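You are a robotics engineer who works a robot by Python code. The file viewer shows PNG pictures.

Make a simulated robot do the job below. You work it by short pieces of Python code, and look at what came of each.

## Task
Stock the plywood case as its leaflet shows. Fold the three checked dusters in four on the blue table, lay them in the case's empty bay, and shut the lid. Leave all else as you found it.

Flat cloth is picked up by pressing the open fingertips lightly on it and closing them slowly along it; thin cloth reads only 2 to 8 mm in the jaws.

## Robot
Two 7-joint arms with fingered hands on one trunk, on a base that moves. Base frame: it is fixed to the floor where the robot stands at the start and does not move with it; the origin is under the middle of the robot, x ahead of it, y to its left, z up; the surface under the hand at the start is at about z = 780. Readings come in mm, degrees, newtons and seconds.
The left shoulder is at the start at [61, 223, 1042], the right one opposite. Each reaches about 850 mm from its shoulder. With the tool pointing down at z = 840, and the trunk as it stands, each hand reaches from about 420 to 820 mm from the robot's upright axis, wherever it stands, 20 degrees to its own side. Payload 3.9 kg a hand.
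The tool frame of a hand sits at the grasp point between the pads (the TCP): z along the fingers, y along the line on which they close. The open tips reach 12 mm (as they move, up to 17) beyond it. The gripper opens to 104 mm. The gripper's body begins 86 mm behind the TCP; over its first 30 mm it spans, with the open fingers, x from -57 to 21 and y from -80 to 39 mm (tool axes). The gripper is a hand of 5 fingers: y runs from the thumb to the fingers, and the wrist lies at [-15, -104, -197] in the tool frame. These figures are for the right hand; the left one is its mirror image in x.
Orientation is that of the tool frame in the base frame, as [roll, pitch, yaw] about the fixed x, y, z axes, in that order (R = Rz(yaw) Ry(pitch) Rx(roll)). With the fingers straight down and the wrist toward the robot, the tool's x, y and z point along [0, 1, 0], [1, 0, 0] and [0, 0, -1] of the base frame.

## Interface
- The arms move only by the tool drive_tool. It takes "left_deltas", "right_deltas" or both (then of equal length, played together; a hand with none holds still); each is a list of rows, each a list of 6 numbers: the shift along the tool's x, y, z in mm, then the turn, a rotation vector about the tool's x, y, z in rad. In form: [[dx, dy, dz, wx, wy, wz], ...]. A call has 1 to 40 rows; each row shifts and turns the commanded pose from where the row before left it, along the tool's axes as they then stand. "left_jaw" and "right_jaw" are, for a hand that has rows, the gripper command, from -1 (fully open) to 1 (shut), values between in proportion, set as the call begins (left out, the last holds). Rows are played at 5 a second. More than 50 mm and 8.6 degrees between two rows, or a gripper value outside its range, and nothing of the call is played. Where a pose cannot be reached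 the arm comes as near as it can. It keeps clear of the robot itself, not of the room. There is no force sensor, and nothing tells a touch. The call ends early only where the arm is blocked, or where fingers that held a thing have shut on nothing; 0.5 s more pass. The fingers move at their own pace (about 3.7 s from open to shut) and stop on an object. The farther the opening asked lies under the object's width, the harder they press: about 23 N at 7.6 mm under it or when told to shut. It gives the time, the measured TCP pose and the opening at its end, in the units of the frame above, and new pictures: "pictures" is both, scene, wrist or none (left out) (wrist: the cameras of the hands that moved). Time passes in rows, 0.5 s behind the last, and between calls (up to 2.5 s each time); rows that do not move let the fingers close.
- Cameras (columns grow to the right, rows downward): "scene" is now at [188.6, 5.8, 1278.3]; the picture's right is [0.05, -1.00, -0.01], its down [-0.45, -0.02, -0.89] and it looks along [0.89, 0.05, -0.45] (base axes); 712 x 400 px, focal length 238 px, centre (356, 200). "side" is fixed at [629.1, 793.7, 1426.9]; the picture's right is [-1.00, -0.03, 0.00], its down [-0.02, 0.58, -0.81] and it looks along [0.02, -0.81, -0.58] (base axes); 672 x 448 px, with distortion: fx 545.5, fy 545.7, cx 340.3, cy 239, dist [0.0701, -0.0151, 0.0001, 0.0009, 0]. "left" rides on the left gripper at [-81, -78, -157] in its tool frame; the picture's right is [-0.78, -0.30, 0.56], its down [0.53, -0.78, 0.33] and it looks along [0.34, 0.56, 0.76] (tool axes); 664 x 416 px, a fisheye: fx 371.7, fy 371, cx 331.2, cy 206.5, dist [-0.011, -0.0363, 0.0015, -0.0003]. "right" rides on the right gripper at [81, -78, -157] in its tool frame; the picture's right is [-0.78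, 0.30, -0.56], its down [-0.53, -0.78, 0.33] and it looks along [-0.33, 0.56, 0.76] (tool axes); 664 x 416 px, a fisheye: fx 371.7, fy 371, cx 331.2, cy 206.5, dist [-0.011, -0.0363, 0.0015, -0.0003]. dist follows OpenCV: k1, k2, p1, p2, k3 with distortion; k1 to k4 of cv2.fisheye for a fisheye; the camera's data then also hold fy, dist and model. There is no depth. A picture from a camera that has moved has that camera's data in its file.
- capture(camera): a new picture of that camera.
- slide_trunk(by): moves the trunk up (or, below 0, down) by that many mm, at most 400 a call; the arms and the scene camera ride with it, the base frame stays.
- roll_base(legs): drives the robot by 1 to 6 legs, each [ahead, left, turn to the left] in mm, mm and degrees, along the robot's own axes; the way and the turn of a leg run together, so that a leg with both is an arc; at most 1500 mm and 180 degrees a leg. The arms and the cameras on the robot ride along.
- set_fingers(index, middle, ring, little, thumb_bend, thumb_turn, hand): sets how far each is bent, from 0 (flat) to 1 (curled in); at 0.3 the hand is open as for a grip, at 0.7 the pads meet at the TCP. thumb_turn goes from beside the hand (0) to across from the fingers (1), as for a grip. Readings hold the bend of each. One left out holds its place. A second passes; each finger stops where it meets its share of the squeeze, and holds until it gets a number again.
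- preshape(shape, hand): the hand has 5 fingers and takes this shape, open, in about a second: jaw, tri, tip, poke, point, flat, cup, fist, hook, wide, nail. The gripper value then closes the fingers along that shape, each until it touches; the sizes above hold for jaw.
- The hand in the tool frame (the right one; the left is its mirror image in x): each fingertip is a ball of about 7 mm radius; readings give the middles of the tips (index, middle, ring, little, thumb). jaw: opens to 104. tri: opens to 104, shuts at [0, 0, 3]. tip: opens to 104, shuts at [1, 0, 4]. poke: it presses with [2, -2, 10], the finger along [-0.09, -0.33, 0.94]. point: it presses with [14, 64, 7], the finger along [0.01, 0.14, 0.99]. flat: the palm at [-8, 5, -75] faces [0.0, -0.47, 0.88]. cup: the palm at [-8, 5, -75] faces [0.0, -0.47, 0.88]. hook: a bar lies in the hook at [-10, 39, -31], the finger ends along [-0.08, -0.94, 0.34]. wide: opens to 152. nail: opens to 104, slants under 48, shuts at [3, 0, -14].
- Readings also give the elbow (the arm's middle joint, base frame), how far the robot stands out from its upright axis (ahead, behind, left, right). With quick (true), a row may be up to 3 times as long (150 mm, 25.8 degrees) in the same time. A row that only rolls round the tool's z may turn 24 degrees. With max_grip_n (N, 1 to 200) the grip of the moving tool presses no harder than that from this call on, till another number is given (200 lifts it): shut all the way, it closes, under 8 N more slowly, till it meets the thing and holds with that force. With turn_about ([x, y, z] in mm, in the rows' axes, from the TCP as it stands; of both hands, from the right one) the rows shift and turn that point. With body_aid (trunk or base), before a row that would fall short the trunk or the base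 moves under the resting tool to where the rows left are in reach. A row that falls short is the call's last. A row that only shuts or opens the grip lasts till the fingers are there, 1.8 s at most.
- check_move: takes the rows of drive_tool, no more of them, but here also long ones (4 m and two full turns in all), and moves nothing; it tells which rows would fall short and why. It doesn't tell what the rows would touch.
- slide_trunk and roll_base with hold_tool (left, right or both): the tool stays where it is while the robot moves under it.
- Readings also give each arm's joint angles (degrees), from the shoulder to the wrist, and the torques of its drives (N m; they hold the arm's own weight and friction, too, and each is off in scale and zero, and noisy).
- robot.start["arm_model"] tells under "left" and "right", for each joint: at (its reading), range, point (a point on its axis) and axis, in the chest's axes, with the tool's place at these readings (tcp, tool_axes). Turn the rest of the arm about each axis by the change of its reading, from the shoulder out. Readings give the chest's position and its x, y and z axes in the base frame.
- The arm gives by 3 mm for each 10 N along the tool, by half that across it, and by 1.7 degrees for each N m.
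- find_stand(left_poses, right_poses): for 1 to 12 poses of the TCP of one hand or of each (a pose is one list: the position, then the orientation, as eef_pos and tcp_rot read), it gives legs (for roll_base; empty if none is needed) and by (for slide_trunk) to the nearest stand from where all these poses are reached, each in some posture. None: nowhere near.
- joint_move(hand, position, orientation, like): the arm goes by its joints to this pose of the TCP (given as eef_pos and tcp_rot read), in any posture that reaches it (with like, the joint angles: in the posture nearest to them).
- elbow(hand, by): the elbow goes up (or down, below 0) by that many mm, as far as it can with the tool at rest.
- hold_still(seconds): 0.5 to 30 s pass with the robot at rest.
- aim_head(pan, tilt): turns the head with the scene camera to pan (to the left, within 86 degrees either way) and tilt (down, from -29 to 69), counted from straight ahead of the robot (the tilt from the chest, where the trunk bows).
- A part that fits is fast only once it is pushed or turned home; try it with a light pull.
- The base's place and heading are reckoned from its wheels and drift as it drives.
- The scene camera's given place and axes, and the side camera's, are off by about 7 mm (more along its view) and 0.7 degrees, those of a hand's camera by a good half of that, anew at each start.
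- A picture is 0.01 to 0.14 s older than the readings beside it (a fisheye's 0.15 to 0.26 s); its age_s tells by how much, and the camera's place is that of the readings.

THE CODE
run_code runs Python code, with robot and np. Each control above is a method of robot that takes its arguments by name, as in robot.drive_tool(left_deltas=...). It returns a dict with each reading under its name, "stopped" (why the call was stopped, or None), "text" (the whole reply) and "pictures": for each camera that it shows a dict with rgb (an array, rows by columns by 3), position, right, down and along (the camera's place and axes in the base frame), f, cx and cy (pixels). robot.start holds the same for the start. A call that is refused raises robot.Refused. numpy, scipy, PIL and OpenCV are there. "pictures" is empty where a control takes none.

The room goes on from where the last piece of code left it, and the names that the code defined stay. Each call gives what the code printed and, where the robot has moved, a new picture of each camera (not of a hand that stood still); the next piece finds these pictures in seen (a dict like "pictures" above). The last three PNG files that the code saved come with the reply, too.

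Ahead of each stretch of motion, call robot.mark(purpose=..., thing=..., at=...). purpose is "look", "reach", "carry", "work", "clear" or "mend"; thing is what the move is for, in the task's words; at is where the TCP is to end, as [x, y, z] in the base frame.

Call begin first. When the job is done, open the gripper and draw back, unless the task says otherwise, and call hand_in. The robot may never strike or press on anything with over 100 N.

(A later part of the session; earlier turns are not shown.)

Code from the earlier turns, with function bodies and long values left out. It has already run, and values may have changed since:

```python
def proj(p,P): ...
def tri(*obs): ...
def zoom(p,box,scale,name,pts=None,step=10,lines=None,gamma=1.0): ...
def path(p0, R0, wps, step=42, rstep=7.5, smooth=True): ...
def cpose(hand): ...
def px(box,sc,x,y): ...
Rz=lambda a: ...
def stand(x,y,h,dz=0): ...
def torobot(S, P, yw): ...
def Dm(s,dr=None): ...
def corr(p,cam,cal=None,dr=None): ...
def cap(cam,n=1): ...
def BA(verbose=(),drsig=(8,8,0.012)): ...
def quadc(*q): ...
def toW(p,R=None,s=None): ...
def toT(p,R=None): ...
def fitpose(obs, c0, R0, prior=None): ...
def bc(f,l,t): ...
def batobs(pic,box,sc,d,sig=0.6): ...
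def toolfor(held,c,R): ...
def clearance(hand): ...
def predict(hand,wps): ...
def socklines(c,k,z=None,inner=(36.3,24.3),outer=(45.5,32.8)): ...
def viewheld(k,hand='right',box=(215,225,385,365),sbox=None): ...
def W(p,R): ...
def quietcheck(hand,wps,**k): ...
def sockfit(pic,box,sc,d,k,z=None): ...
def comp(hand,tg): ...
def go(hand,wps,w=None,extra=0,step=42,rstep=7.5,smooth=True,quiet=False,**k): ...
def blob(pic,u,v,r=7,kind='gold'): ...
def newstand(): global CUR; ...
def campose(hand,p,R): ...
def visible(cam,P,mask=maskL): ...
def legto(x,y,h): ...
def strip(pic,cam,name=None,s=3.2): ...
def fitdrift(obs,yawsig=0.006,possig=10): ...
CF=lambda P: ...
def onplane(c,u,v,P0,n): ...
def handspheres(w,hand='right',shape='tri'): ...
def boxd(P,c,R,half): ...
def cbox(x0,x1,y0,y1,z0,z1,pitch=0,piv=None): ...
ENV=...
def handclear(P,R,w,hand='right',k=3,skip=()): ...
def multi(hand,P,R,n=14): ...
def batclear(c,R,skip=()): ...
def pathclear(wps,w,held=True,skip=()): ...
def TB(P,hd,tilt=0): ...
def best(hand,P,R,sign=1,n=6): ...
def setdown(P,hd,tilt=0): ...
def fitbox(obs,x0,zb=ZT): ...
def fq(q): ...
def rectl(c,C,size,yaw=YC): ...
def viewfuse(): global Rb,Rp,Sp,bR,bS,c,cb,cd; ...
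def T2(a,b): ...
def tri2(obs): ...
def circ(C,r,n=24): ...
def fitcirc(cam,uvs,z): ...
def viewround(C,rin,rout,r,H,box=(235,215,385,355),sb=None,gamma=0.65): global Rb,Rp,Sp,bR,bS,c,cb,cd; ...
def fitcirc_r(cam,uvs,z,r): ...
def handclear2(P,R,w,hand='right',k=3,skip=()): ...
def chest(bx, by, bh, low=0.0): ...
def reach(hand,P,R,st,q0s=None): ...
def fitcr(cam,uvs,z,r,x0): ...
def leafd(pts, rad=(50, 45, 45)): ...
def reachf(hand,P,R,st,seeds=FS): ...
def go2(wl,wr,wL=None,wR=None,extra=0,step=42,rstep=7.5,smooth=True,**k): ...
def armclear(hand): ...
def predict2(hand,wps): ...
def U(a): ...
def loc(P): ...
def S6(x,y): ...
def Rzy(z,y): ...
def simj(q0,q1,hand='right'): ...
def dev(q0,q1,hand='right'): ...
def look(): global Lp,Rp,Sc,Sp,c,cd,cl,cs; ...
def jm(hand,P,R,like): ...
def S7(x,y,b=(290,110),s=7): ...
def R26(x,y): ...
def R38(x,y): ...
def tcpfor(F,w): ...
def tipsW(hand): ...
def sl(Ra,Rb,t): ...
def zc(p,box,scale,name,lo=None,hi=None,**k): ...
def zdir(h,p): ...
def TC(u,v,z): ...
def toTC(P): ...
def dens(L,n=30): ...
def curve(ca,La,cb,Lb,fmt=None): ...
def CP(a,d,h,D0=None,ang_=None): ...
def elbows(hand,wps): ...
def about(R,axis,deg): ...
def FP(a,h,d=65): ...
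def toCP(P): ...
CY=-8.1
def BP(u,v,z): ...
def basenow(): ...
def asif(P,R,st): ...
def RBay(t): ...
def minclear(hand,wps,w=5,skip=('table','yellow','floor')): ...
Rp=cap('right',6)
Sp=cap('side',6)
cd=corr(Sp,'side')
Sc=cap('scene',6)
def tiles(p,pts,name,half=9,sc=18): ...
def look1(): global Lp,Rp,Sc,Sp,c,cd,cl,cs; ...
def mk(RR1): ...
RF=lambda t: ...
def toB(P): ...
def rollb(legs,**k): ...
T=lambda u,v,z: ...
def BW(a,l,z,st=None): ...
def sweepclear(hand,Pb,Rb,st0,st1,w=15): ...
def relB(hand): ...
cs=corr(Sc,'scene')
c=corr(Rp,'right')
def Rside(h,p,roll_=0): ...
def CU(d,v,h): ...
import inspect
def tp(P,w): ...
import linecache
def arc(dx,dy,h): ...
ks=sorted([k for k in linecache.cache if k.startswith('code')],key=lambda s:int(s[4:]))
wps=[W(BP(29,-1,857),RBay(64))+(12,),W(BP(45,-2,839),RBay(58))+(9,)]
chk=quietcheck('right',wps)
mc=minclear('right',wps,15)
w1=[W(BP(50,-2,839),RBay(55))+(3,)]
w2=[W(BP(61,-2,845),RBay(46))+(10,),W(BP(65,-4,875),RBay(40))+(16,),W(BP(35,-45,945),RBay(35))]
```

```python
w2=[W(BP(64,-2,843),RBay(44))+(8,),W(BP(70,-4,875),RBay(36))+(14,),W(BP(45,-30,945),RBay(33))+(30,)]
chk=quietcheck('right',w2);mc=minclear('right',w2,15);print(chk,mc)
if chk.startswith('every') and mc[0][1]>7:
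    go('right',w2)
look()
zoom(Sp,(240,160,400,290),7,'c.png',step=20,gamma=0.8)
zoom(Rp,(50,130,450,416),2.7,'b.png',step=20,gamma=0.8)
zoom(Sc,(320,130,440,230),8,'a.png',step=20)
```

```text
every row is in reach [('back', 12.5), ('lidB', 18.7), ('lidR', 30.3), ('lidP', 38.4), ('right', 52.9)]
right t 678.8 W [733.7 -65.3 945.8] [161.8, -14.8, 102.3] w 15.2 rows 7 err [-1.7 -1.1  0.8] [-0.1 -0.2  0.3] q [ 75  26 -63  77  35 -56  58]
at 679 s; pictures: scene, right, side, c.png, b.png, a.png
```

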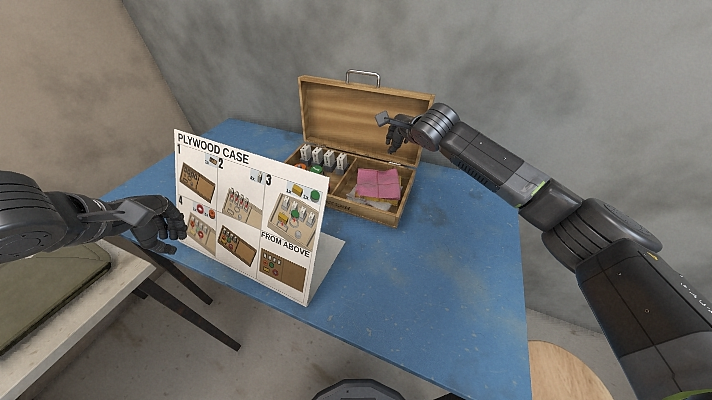

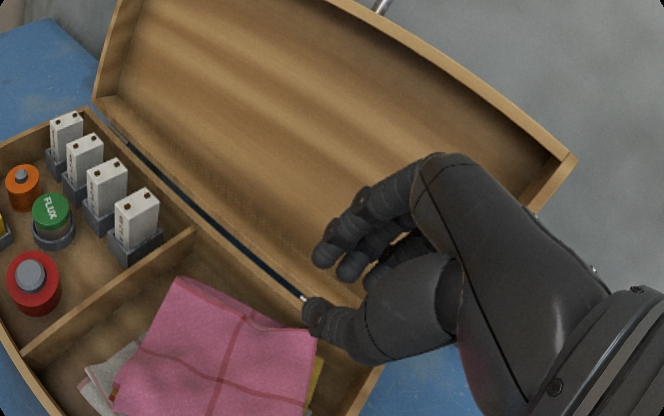

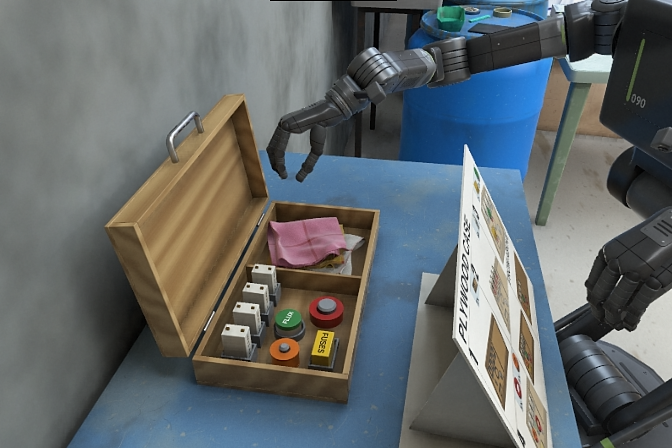

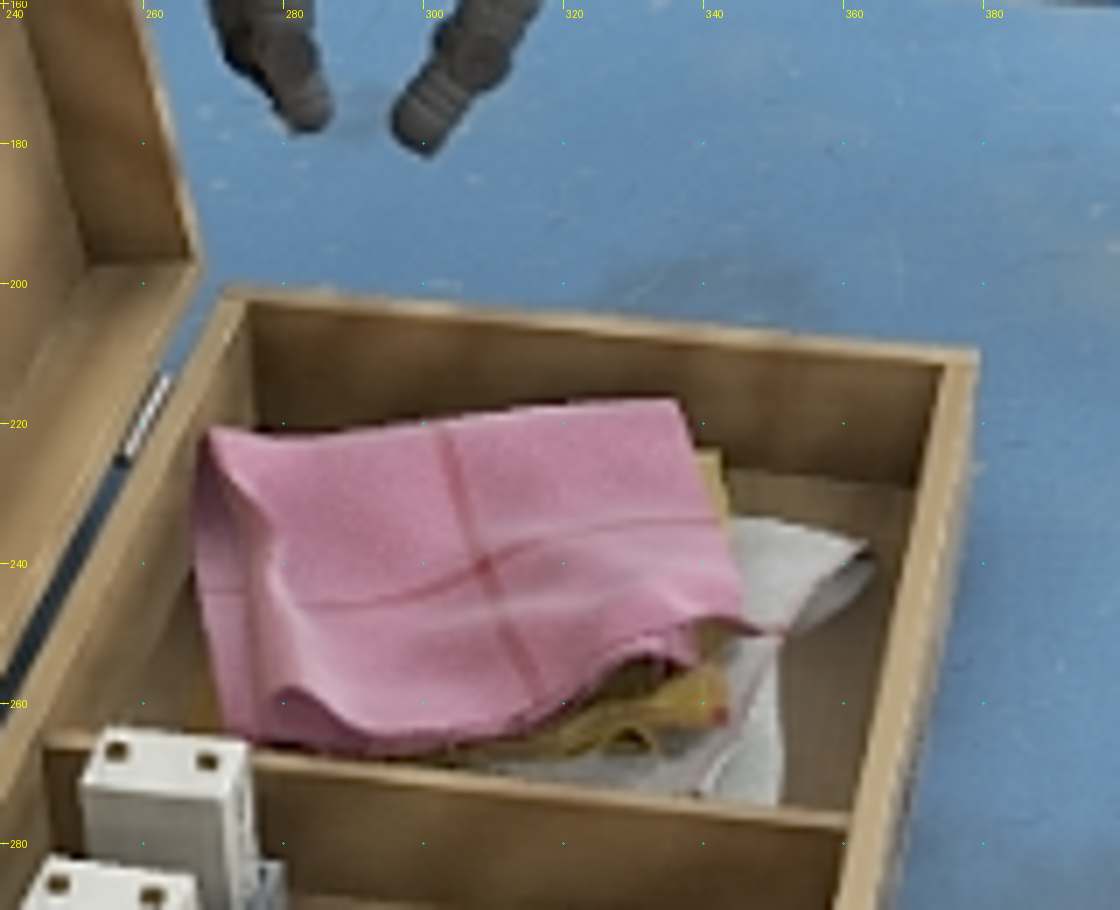

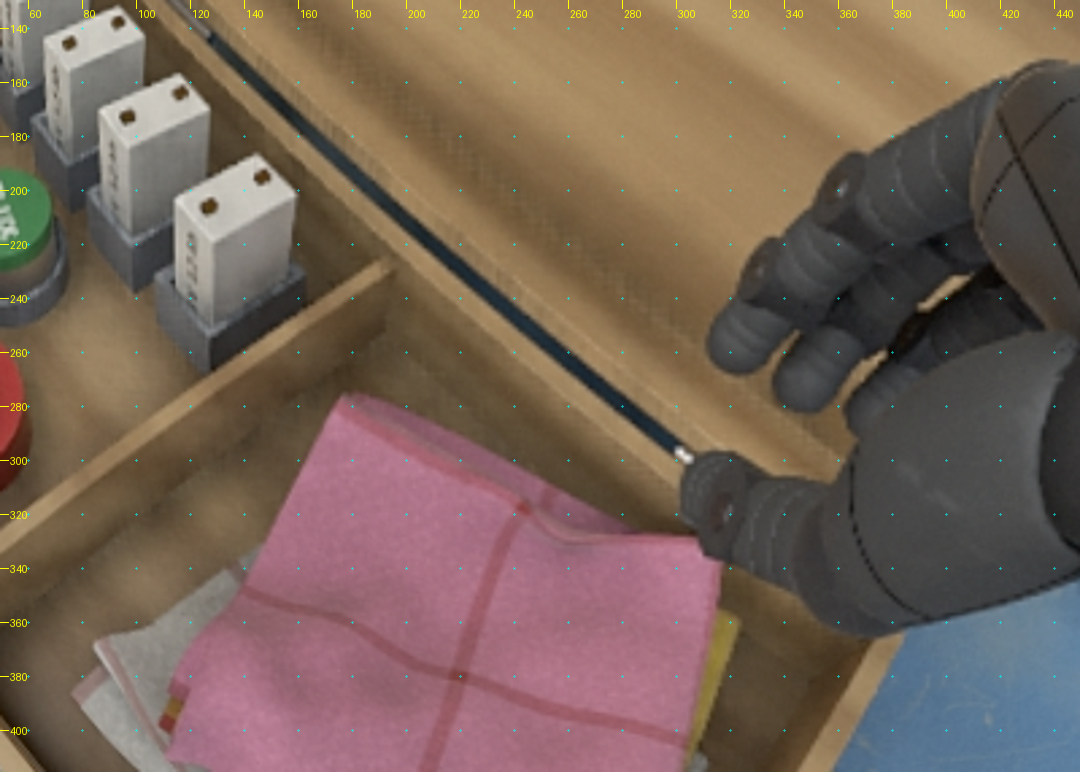

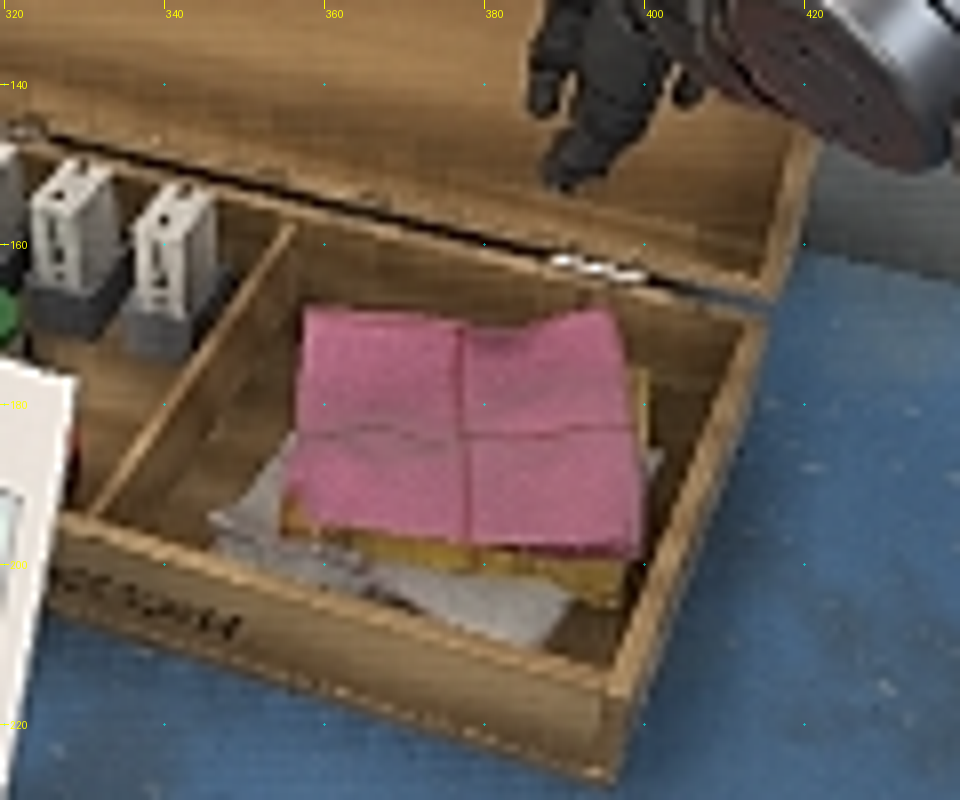

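```python
for nm,obs in [('far right',[(cs,395.3,168.3),(cd,269.5,220.5),(c,315,330)]),('X',[(cs,377.5,183.8),(cd,309,240.7),(c,220,381)]),('near right',[(cs,399.3,197.5),(cd,336.3,216.5)]),('near left',[(cs,357.5,194.5),(cd,348,250.3),(c,112,410)]),('far left',[(cs,357.6,168.5),(cd,281,258),(c,176,279)]),('far mid',[(cs,377,171),(cd,280,244),(c,243,318)]),('near mid',[(cs,377.7,197),(cd,342.5,234)])]:
    X,r=tri(*obs); print(nm,toB(X).round(0),r)
zoom(Rp,(60,260,340,416),4,'b.png',step=20,gamma=0.7)
for k,v in ENV.items(): print(k,[np.round(x,1).tolist() if hasattr(x,'__len__') else x for x in v])
```

```text
far right [ 97. -45. 829.] [[0.1, -0.1], [0.1, 0.1], [-0.4, 0.1]]
X [ 12. -12. 816.] [[0.2, 0.6], [0.1, -0.6], [-0.8, -2.6]]
near right [-26. -93. 822.] [[-0.1, 0.2], [-0.2, -0.2]]
near left [-69.  24. 830.] [[0.1, 0.3], [0.5, -0.2], [0.0, -2.2]]
far left [ 45.  69. 831.] [[0.5, 0.2], [-0.1, -0.1], [-1.7, -1.6]]
far mid [ 65.   9. 820.] [[-0.1, 1.0], [-1.4, -1.7], [-2.3, -0.6]]
near mid [-49. -33. 824.] [[0.0, -0.0], [0.0, 0.0]]
table [[642.7, 197.6, 760.8], [[1.0, 0.1, 0.0], [-0.1, 1.0, 0.0], [0.0, 0.0, 1.0]], [325.0, 635.0, 20.8]]
wall [[975.5, -26.6, 1000.0], [[1.0, 0.1, 0.0], [-0.1, 1.0, 0.0], [0.0, 0.0, 1.0]], [34.0, 1050.0, 1000.0]]
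front [[604.9, 91.3, 808.8], [[1.0, 0.1, 0.0], [-0.1, 1.0, 0.0], [0.0, 0.0, 1.0]], [4.5, 214.5, 27.2]]
back [[815.7, 61.3, 808.8], [[1.0, 0.1, 0.0], [-0.1, 1.0, 0.0], [0.0, 0.0, 1.0]], [4.5, 214.5, 27.2]]
right [[680.7, -131.6, 808.8], [[1.0, 0.1, 0.0], [-0.1, 1.0, 0.0], [0.0, 0.0, 1.0]], [111.0, 4.5, 27.2]]
left [[739.9, 284.2, 808.8], [[1.0, 0.1, 0.0], [-0.1, 1.0, 0.0], [0.0, 0.0, 1.0]], [111.0, 4.5, 27.2]]
div [[710.2, 75.8, 807.3], [[1.0, 0.1, 0.0], [-0.1, 1.0, 0.0], [0.0, 0.0, 1.0]], [111.0, 3.0, 25.7]]
floor [[710.3, 76.3, 787.3], [[1.0, 0.1, 0.0], [-0.1, 1.0, 0.0], [0.0, 0.0, 1.0]], [111.0, 214.5, 5.7]]
lidR [[827.3, -152.4, 946.9], [[1.0, 0.1, 0.1], [-0.1, 1.0, -0.0], [-0.1, 0.0, 1.0]], [18.0, 4.5, 109.5]]
lidL [[886.5, 263.4, 946.9], [[1.0, 0.1, 0.1], [-0.1, 1.0, -0.0], [-0.1, 0.0, 1.0]], [18.0, 4.5, 109.5]]
lidP [[870.1, 53.6, 945.1], [[1.0, 0.1, 0.1], [-0.1, 1.0, -0.0], [-0.1, 0.0, 1.0]], [4.5, 214.5, 109.5]]
lidB [[842.4, 57.5, 843.0], [[1.0, 0.1, 0.1], [-0.1, 1.0, -0.0], [-0.1, 0.0, 1.0]], [18.0, 214.5, 4.5]]
lidT [[871.4, 53.4, 1050.9], [[1.0, 0.1, 0.1], [-0.1, 1.0, -0.0], [-0.1, 0.0, 1.0]], [18.0, 214.5, 4.5]]
fuse [[663.7, 227.3, 809.6], [[1.0, 0.1, 0.0], [-0.1, 1.0, -0.0], [-0.0, 0.0, 1.0]], [12.7, 24.7, 16.5]]
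yellow [[680, -320, 805], [[1.0, 0.0, 0.0], [0.0, 1.0, 0.0], [0.0, 0.0, 1.0]], [105.0, 62.0, 28.0]]
b1 [[788.9, 238.0, 827.0], [[1.0, 0.1, 0.0], [-0.1, 1.0, -0.0], [-0.0, 0.0, 1.0]], [17.0, 11.0, 34.0]]
b2 [[782.0, 191.5, 827.0], [[1.0, 0.1, 0.0], [-0.1, 1.0, -0.0], [-0.0, 0.0, 1.0]], [17.0, 11.0, 34.0]]
b3 [[775.9, 145.4, 827.0], [[1.0, 0.1, 0.0], [-0.1, 1.0, -0.0], [-0.0, 0.0, 1.0]], [17.0, 11.0, 34.0]]
leaf [[420.4, 233.3, 914.8], [[0.9, 0.2, 0.5], [-0.2, 1.0, -0.1], [-0.5, 0.0, 0.9]], [2.0, 211.0, 150.0]]
b4 [[768.9, 99.0, 827.0], [[1.0, 0.1, 0.0], [-0.1, 1.0, -0.0], [-0.0, 0.0, 1.0]], [17.0, 11.0, 34.0]]
pin [[721.0, 236.8, 810.5], [[1.0, 0.1, 0.0], [-0.1, 1.0, -0.0], [-0.0, 0.0, 1.0]], [5.5, 5.5, 17.5]]
peg [[663.4, 137.2, 806.5], [[1.0, 0.1, 0.0], [-0.1, 1.0, -0.0], [-0.0, 0.0, 1.0]], [13.0, 13.0, 14.0]]
at 679 s; pictures: b.png
```

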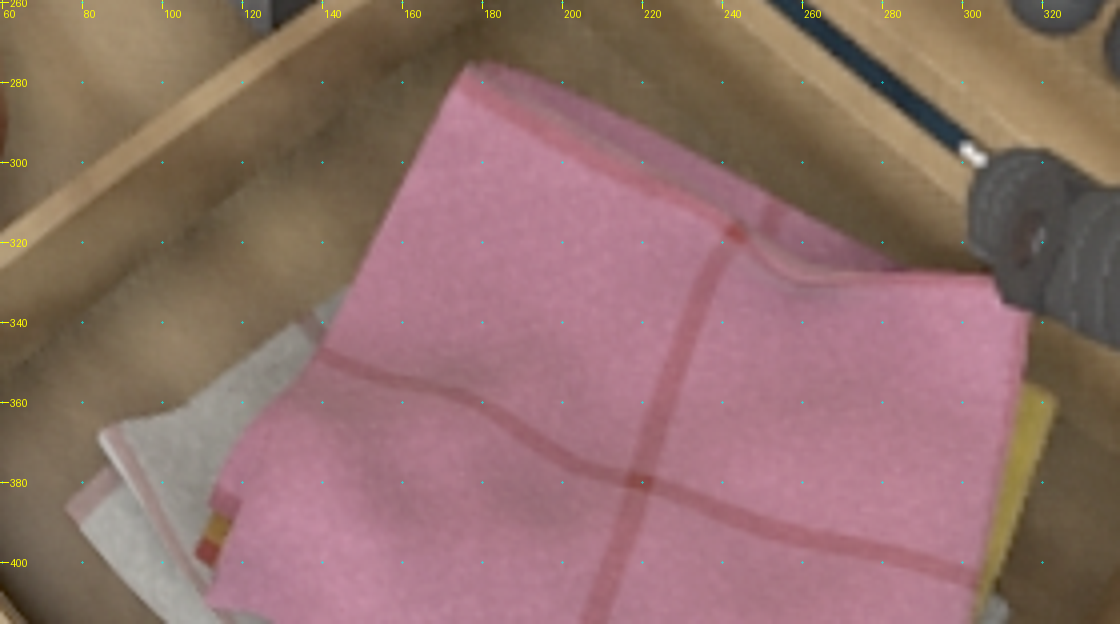

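```python
pred=[BP(146,-110,1058),BP(181,-110,1053),BP(115.5,-110,841),BP(111.4,-110,836),BP(-111,-110,836),BP(146,319,1058)]
ims=[]
for nm,P_,C_ in [('s',Sc,cs),('d',Sp,cd),('r',Rp,c)]:
    pts=[proj(C_,p)[0] for p in pred]; print(nm,np.round(pts,1).tolist())
tiles(Sc,[proj(cs,p)[0] for p in [pred[0],pred[1],pred[2],pred[4],pred[5]]],'a.png',half=7,sc=15)
tiles(Sp,[proj(cd,p)[0] for p in [pred[0],pred[1],pred[2],pred[4],pred[5]]],'b.png',half=7,sc=15)
zoom(Rp,(520,120,620,230),8,'c.png',step=10,pts=[proj(c,p)[0] for p in pred[:2]],gamma=0.8)
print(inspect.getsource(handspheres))
```

```text
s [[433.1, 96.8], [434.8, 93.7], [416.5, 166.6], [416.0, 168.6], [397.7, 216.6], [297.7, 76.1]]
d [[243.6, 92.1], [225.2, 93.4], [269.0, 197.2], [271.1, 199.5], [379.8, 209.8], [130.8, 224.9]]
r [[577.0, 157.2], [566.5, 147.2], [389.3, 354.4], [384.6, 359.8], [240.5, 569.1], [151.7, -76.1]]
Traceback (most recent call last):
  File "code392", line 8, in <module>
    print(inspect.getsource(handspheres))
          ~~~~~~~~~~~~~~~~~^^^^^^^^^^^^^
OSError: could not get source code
at 679 s; pictures: t.png, b.png, c.png
```

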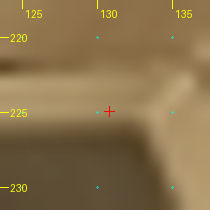

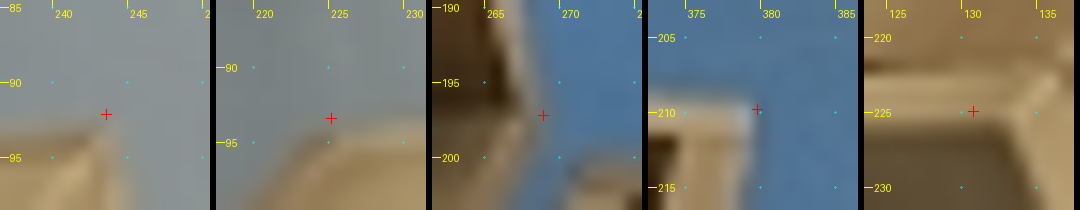

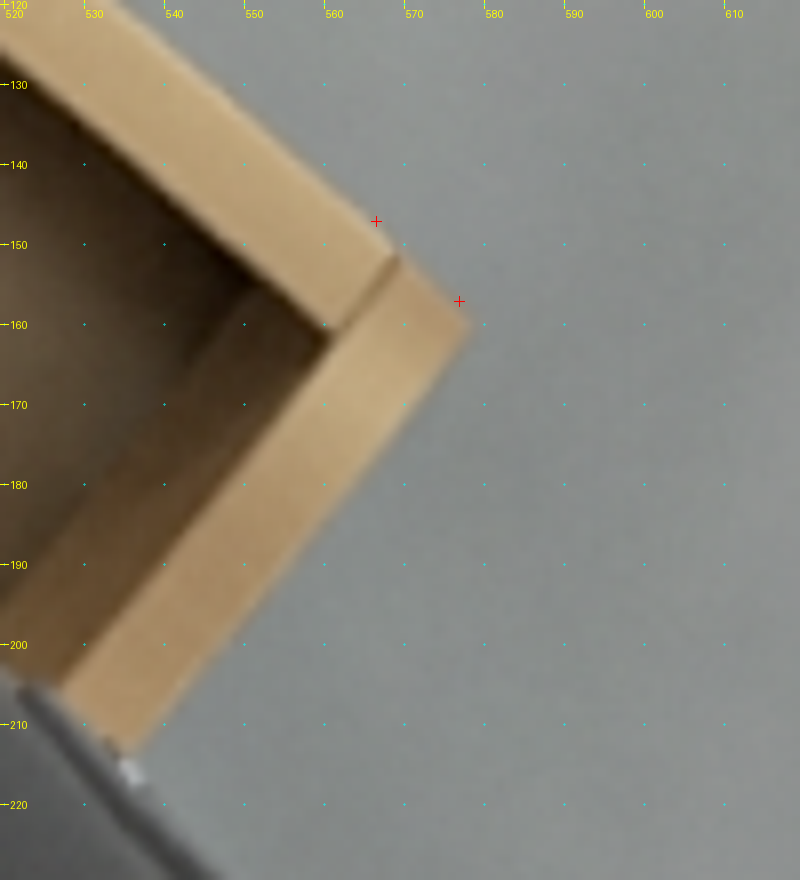

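```python
zoom(Sc,(335,60,445,110),10,'a.png',step=10,gamma=0.9)
zoom(Sp,(90,80,280,250),6,'b.png',step=10,gamma=0.9)
X,r=tri((cd,244.2,93.3),(c,578.3,160),(cs,432.2,97.5));print('front top right',toB(X).round(1),r)
X,r=tri((cd,244.2,93.3),(c,578.3,160));print('front top right',toB(X).round(1),r)
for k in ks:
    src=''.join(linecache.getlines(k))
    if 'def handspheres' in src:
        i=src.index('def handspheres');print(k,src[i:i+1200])
print(handspheres(46,'right').round(0).tolist())
```

```text
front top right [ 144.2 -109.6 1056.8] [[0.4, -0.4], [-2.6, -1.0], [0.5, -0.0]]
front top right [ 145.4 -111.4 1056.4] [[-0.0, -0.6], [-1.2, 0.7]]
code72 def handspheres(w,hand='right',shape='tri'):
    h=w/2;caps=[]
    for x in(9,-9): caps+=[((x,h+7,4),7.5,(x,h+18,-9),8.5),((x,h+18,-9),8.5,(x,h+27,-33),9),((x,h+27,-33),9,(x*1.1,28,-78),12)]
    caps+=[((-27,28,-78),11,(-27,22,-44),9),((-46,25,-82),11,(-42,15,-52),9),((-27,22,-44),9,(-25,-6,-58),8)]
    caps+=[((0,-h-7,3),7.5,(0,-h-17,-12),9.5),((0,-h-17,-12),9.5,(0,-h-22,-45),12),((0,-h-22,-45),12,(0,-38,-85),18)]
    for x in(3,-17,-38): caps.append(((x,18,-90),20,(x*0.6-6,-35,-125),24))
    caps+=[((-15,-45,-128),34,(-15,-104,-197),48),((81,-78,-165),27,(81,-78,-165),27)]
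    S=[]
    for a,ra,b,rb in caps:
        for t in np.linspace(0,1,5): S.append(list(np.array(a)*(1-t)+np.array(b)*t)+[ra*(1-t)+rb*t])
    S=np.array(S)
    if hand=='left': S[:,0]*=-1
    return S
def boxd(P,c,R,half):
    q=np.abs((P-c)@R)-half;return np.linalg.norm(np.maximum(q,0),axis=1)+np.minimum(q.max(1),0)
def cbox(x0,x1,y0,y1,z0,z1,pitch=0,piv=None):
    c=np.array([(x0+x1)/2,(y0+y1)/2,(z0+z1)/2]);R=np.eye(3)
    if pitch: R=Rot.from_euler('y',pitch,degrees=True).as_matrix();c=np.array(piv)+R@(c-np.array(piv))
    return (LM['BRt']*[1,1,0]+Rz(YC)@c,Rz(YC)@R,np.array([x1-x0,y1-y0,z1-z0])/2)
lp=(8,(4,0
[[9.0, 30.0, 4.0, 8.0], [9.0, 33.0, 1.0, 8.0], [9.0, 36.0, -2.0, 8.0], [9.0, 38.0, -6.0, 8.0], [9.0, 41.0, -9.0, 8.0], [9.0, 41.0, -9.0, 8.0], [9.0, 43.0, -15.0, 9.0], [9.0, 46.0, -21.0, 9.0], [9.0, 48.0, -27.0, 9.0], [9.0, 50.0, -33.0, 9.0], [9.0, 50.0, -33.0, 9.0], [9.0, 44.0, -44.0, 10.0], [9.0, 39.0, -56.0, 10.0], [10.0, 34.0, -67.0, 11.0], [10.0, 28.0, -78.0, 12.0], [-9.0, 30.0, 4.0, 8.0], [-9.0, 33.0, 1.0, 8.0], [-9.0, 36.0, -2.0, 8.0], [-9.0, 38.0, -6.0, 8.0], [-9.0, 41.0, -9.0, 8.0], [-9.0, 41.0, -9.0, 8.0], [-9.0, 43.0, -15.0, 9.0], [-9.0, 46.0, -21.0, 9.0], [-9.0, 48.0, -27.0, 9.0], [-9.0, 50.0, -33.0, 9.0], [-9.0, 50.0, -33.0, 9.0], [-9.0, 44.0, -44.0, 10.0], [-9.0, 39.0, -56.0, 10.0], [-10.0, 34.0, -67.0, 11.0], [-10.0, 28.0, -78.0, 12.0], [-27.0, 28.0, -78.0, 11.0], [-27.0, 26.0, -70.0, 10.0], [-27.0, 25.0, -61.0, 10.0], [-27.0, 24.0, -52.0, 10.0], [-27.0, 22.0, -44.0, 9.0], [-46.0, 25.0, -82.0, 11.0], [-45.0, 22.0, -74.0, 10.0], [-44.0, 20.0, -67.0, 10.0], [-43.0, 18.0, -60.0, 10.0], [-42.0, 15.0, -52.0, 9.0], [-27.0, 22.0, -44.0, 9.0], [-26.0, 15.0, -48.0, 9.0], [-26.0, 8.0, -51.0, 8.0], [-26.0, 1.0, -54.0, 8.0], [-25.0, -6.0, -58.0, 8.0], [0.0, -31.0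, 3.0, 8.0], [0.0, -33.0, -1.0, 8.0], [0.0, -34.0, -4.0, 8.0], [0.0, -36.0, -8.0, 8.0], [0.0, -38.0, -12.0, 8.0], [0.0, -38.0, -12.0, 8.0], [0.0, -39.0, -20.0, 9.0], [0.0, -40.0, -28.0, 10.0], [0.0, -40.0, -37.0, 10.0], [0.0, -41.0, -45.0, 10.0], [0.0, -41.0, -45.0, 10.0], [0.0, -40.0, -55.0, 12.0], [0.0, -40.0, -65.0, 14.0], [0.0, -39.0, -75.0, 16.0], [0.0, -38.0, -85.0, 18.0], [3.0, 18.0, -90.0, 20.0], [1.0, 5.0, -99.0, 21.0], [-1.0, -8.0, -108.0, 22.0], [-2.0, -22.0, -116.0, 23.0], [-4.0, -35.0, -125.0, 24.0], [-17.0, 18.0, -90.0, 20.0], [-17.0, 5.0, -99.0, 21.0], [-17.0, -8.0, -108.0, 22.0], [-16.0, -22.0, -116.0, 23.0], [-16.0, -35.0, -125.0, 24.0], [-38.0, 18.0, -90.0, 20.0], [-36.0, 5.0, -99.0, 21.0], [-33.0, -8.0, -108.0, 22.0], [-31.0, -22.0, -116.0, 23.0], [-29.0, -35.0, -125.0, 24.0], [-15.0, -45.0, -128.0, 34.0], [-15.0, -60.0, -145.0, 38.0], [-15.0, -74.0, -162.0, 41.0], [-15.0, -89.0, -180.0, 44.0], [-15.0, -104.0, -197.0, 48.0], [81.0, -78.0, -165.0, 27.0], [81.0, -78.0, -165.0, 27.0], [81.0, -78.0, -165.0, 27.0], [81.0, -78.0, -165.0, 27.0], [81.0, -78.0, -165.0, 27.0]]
at 679 s; pictures: a.png, b.png
```

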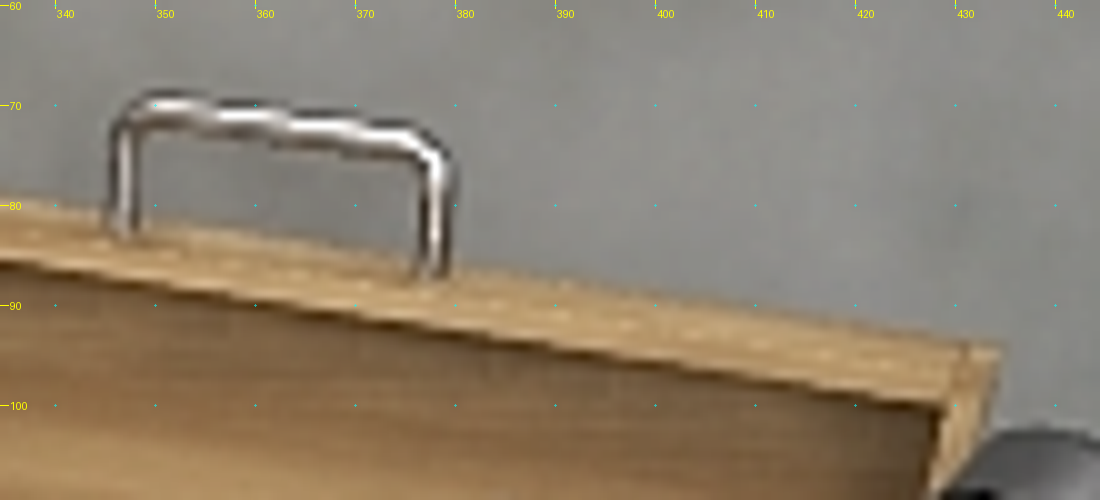

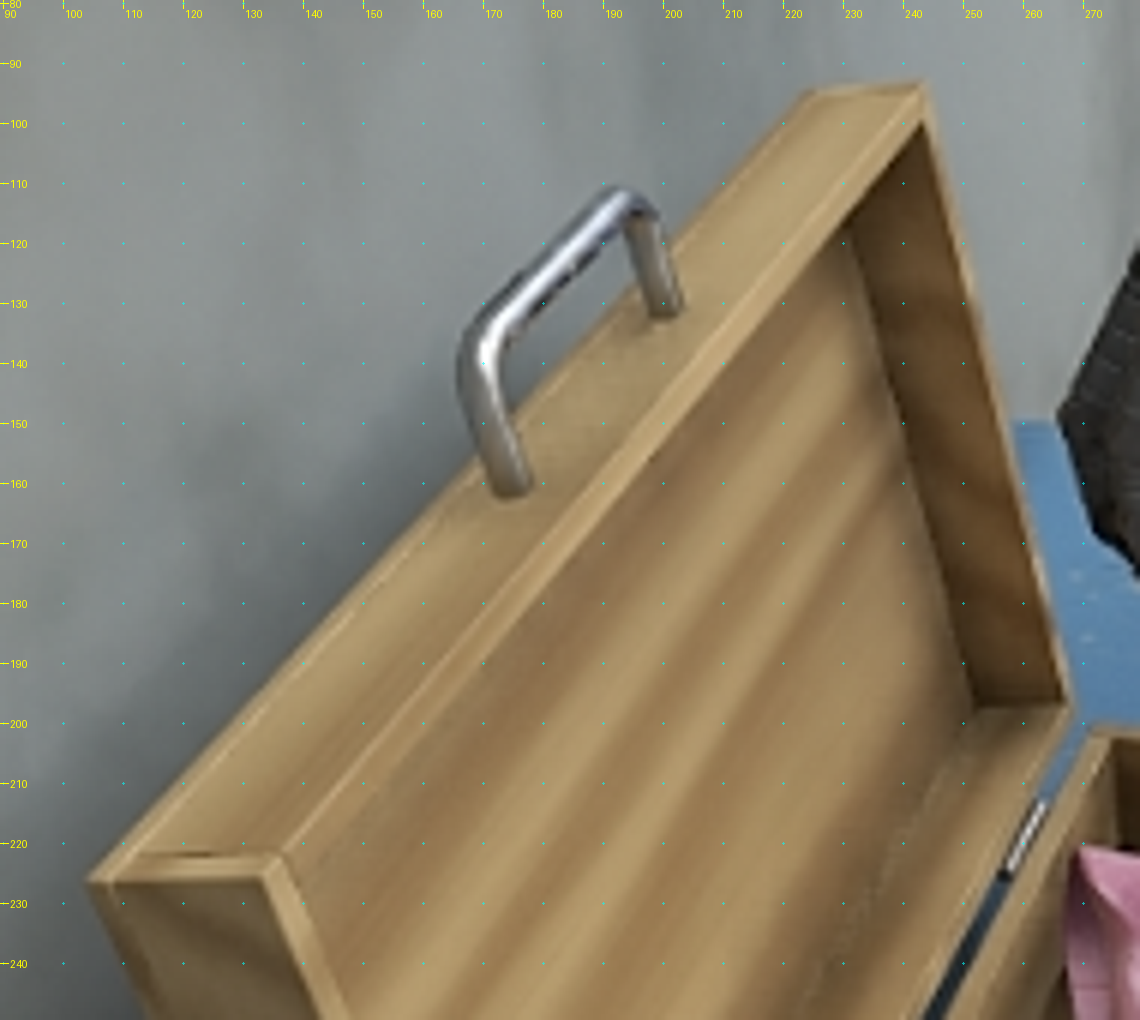

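```python
eu,ev,ez=U(CY),U(CY+90),np.array([0,0,1.])
HB=BP(113,0,836); LL=223.5; LT=36.
print('thick',[toB(onplane(cd,224,94.6,BP(0,-111,0),ev)).round(1),toB(onplane(cd,244.2,93.3,BP(0,-111,0),ev)).round(1)])
def lidax(th):
    t=np.radians(th); return -np.cos(t)*eu+np.sin(t)*ez, np.sin(t)*eu+np.cos(t)*ez
def LP(th,rho,v,n):
    r_,n_=lidax(th); return HB+rho*r_+v*ev+n*n_
def lidboxes(th):
    r_,n_=lidax(th); Rm=np.stack([r_,ev,n_],1)
    bx=lambda r0,r1,v0,v1,n0,n1:(LP(th,(r0+r1)/2,(v0+v1)/2,(n0+n1)/2),Rm,np.array([r1-r0,v1-v0,n1-n0])/2)
    return dict(front=bx(LL-9,LL,-111,319,0,LT),side=bx(2,LL,-111,-102,0,LT),panel=bx(2,LL,-111,319,LT-9,LT),handle=bx(LL,LL+48,45,165,12,26))
def jawsph(w):
    h=w/2;caps=[]
    for x,dz in((6,0),(-11,0),(-28,-4),(-43,-19)): caps+=[('f',(x,h+7,4+dz),7.3,(x,h+16,-9+dz),8.3),('f',(x,h+16,-9+dz),8.3,(x,h+25,-33+dz*.7),9),('f',(x,h+25,-33+dz*.7),9,(x*1.1,28,-78),12)]
    caps+=[('t',(0,-h-8,3),7.3,(0,-h-15,-12),8.7),('t',(0,-h-15,-12),8.7,(0,-h-19,-45),11.5),('t',(0,-h-19,-45),11.5,(0,-38,-85),18)]
    for x in(3,-17,-38): caps.append(('p',(x,18,-90),20,(x*0.6-6,-35,-125),24))
    caps+=[('p',(-15,-45,-128),34,(-15,-104,-197),48),('c',(81,-78,-165),27,(81,-78,-165),27)]
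    S=[];K=[]
    for k,a,ra,b,rb in caps:
        for t in np.linspace(0,1,7): S.append(list(np.array(a)*(1-t)+np.array(b)*t)+[ra*(1-t)+rb*t]);K.append(k)
    return np.array(S),np.array(K)
def Rlid(th,gam,phi):
    r_,n_=lidax(th); g=np.radians(gam);f=np.radians(phi)
    z0=-np.cos(g)*r_+np.sin(g)*ev; z=np.cos(f)*z0-np.sin(f)*n_; y=np.cos(f)*n_+np.sin(f)*z0
    return np.stack([np.cross(y,z),y,z],1)
def gaps(P,R,w,th):
    S,K=jawsph(w);C=P+S[:,:3]@R.T
    d=np.min([boxd(C,*b)-S[:,3] for b in lidboxes(th).values()],0)
    out={k:round(float(d[K==k].min()),1) for k in 'tfpc'}
    e={n:round(float((boxd(C,*b)-S[:,3]).min()),1) for n,b in ENV.items() if not n.startswith('lid') and n!='yellow'}
    return out,sorted(e.items(),key=lambda a:a[1])[:2]
def hold(th,gam,phi,w,depth,vt,gap=0.,by='t'):
    R=Rlid(th,gam,phi); tt=np.array([0,-w/2-8,3.])
    best=None
    for n in np.arange(-25,8,0.25):
        P=LP(th,LL-depth,vt,n)-R@tt; g=gaps(P,R,w,th)[0]
        e=abs(g[by]-gap) if by!='m' else abs(g['t']-g['f'])
        if best is None or e<best[0]: best=(e,P,n)
    return best[1],R
w=46
for th,gam,phi,dep in [(98,28,-15,32),(85,29,-10,30),(70,31,-2,25),(55,33,5,21),(40,35,13,17),(25,38,21,14),(12,40,27,12),(5,40,30,12)]:
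    P,R=hold(th,gam,phi,w,dep,-82); r_,n_=lidax(th)
    ft=[P+R@np.array(t) for t in ([6,w/2+7,4],[-11,w/2+7,4],[-28,w/2+8,0])]
    print(th,toB(P).round(0),gaps(P,R,w,th),'finger depth',[round(LL-(f-HB)@r_) for f in ft],'v',[round((f-HB)@ev) for f in ft],'thumb',toB(P+R@np.array([0,-w/2-8,3])).round(0),'wrist',(P+R@np.array([-15,-104,-197])).round(0))
```

```text
thick [array([ 183.9, -111. , 1050.2]), array([ 145.5, -111. , 1055.5])]
98 [ 175.  -87. 1030.] ({'t': 0.0, 'f': 20.7, 'p': 41.0, 'c': 134.7}, [('wall', 15.8), ('back', 184.5)]) finger depth [16, 24, 28] v [-84, -99, -116] thumb [ 145.  -82. 1025.] wrist [ 714. -210. 1187.]
85 [ 128.  -86. 1039.] ({'t': 0.1, 'f': 19.3, 'p': 40.1, 'c': 136.7}, [('wall', 67.3), ('back', 185.8)]) finger depth [19, 27, 32] v [-81, -96, -113] thumb [  99.  -82. 1029.] wrist [ 649. -208. 1173.]
70 [  72.  -84. 1036.] ({'t': -0.0, 'f': 16.8, 'p': 39.2, 'c': 141.0}, [('wall', 124.4), ('right', 179.8)]) finger depth [21, 30, 35] v [-77, -92, -109] thumb [  44.  -82. 1022.] wrist [ 582. -210. 1147.]
55 [  19.  -82. 1018.] ({'t': -0.0, 'f': 13.6, 'p': 37.7, 'c': 143.7}, [('leaf', 150.2), ('right', 157.4)]) finger depth [23, 32, 38] v [-74, -88, -104] thumb [  -6.  -82. 1000.] wrist [ 522. -212. 1103.]
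40 [-27. -80. 985.] ({'t': -0.0, 'f': 9.7, 'p': 35.8, 'c': 145.9}, [('leaf', 106.5), ('right', 121.9)]) finger depth [26, 35, 42] v [-69, -83, -99] thumb [-49. -82. 964.] wrist [ 475. -214. 1050.]
25 [-62. -77. 941.] ({'t': -0.0, 'f': 4.5, 'p': 33.1, 'c': 146.3}, [('right', 75.3), ('front', 76.0)]) finger depth [28, 39, 47] v [-63, -77, -92] thumb [-81. -82. 917.] wrist [ 443. -219.  987.]
12 [-81. -75. 896.] ({'t': 0.1, 'f': 0.1, 'p': 31.3, 'c': 145.1}, [('front', 26.8), ('right', 28.9)]) finger depth [30, 41, 50] v [-59, -72, -87] thumb [-96. -82. 870.] wrist [ 425. -221.  927.]
5 [-86. -74. 870.] ({'t': -0.1, 'f': -2.5, 'p': 30.2, 'c': 143.4}, [('front', -0.1), ('right', 3.4)]) finger depth [32, 43, 52] v [-57, -70, -85] thumb [-99. -82. 843.] wrist [ 419. -219.  893.]
at 679 s; pictures: none, as the robot has not moved
```

```python
LT=38.; wl_=53
SEQ=[(95,28,-14,33),(85,29,-9,31),(70,31,-2,27),(55,33,5,22),(40,35,13,18),(25,38,21,15),(12,40,27,13),(5.5,40,30,13)]
HP=[hold(th,gam,phi,wl_,dep,-72) for th,gam,phi,dep in SEQ]
for (th,*_),(P,R) in zip(SEQ,HP):
    print(th,toB(P).round(0),gaps(P,R,wl_,th))
P0,R0=HP[0]
print('insert',gaps(P0,R0,wl_,98))
app=[W(BP(62,-80,1030),sl(RBay(33),R0,0.5)),W(BP(105,-108,1088),sl(RBay(33),R0,0.9))+(30,),W(P0-62*R0[:,2]+np.array([0,0,4]),R0)+(25,),W(P0,R0)+(15,)]
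for p,R in path(*cpose('right'),app,step=15):
    Pw,Rw=toW(p,R); print(toB(Pw).round(0),gaps(Pw,Rw,wl_,98))
arcw=[W(P,R) for P,R in HP[1:]]
print(quietcheck('right',app+arcw))
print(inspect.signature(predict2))
```

```text
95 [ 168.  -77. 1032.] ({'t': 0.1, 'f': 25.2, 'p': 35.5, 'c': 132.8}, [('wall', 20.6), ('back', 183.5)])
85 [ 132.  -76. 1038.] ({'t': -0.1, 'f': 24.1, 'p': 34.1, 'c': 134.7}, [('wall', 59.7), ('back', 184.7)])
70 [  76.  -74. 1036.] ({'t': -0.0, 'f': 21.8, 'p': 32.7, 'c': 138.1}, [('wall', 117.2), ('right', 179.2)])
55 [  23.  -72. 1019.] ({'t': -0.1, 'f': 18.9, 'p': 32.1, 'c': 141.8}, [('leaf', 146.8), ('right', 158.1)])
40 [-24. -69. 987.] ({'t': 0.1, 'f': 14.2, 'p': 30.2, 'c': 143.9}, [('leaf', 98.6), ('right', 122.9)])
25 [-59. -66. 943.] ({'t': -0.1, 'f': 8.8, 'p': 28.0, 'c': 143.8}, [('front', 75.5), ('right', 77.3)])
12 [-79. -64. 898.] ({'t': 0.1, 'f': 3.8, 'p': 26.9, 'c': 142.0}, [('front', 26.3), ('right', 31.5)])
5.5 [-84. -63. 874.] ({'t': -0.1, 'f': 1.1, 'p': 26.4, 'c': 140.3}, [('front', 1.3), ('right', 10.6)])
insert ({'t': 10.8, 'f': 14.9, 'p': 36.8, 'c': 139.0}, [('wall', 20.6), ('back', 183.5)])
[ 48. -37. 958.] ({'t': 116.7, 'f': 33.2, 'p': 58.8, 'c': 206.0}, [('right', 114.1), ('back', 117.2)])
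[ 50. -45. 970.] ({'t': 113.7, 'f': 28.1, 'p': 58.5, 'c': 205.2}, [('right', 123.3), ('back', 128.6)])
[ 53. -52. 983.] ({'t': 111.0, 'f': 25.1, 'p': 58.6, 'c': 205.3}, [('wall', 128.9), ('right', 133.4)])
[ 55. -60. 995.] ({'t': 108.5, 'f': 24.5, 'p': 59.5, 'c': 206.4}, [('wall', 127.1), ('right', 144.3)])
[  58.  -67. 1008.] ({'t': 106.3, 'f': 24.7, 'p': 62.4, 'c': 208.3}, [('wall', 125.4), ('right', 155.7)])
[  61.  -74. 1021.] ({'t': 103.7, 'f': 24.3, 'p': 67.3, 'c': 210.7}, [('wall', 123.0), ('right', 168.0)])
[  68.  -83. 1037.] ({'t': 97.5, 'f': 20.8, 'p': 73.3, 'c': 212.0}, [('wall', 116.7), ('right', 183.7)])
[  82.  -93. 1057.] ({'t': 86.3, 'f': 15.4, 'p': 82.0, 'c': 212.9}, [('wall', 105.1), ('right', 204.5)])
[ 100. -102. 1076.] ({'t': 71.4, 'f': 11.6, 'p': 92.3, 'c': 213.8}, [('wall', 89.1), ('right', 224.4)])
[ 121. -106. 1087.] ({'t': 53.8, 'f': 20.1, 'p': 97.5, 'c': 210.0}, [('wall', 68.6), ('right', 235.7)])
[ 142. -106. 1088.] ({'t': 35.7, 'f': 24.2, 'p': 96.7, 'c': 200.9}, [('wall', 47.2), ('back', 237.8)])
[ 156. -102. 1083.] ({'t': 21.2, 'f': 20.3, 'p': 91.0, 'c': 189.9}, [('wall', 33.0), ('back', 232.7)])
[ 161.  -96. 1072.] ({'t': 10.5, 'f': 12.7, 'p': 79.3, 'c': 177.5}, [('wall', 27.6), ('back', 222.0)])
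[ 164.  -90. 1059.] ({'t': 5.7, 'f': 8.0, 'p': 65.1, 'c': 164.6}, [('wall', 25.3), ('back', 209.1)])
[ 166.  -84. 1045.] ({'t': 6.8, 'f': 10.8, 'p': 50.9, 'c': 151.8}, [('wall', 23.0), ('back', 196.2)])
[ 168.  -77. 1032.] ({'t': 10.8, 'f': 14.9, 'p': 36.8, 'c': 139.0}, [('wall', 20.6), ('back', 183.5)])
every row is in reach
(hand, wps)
at 679 s; pictures: scene, side
```

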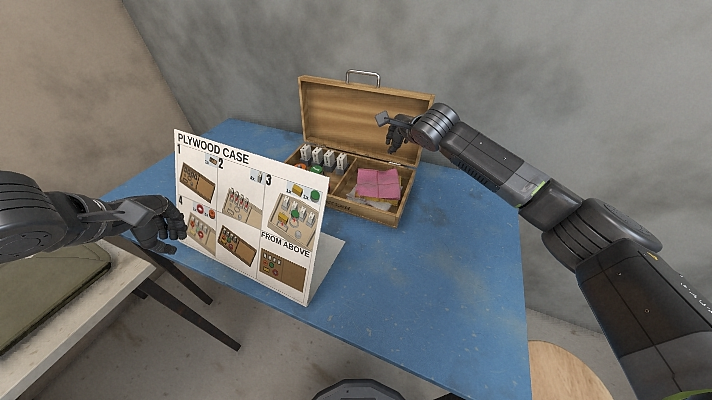

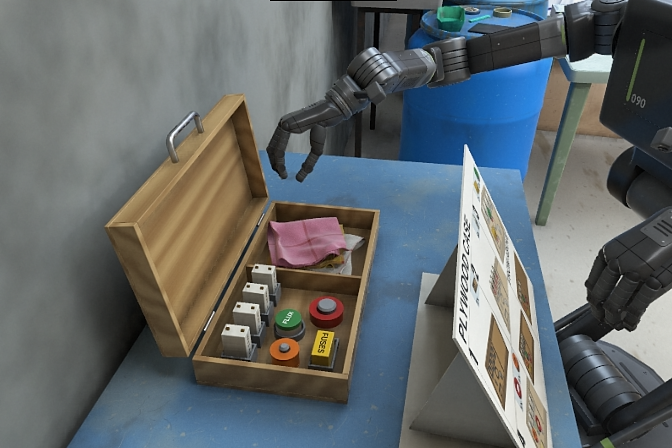

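```python
app=[W(BP(56,-80,1035),sl(RBay(33),R0,0.5)),W(BP(100,-108,1096),sl(RBay(33),R0,0.9))+(30,),W(P0-66*R0[:,2]+np.array([0,0,4])+3*eu,R0)+(25,)]
m=min(min(gaps(*toW(p,R),wl_,98)[0].values()) for p,R in path(*cpose('right'),app,step=15));print('min gap',m)
try: print(predict2('right',app+[W(P0,R0)]+arcw))
except Exception as e: print('pred',e)
```

```text
min gap 20.2
right ok True arm-leaf 162 margin 34 hand ('lidT', -13.0) q [ 41.  38. -65. 105. -47. -42.  98.]
None
at 679 s; pictures: none, as the robot has not moved
```

```python
robot.mark(purpose='reach',thing='lid of the plywood case',at=[float(x) for x in W(P0,R0)[0]])
go('right',app,w=wl_)
look()
tips=tipsW('right'); print(np.array([toB(t) for t in tips]).round(1))
zoom(Sp,(170,10,340,150),6,'c.png',step=20,gamma=0.8,pts=proj(cd,tips))
zoom(Rp,(0,0,664,416),1.6,'b.png',step=0,gamma=0.8,lines=[proj(c,[LP(98,LL,v,n) for v in np.linspace(-111,319,20)]) for n in (0,LT)])
zoom(Sc,(330,30,500,150),6,'a.png',step=20)
```

```text
right t 681.0 W [ 837.1 -158.3 1095.7] [171.6, -27.9, 75.9] w 52.2 rows 8 err [-1.6 -1.3  1.6] [-0.   0.  -0.1] q [ 94  19 -54  43  46 -64  56]
[[ 191.8 -105.6 1099.3]
 [ 190.9 -120.5 1091.1]
 [ 191.6 -137.5 1087.1]
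 [ 191.1 -156.9 1090.4]
 [ 125.  -104.1 1089.2]]
at 681 s; pictures: scene, right, side, c.png, b.png, a.png
```

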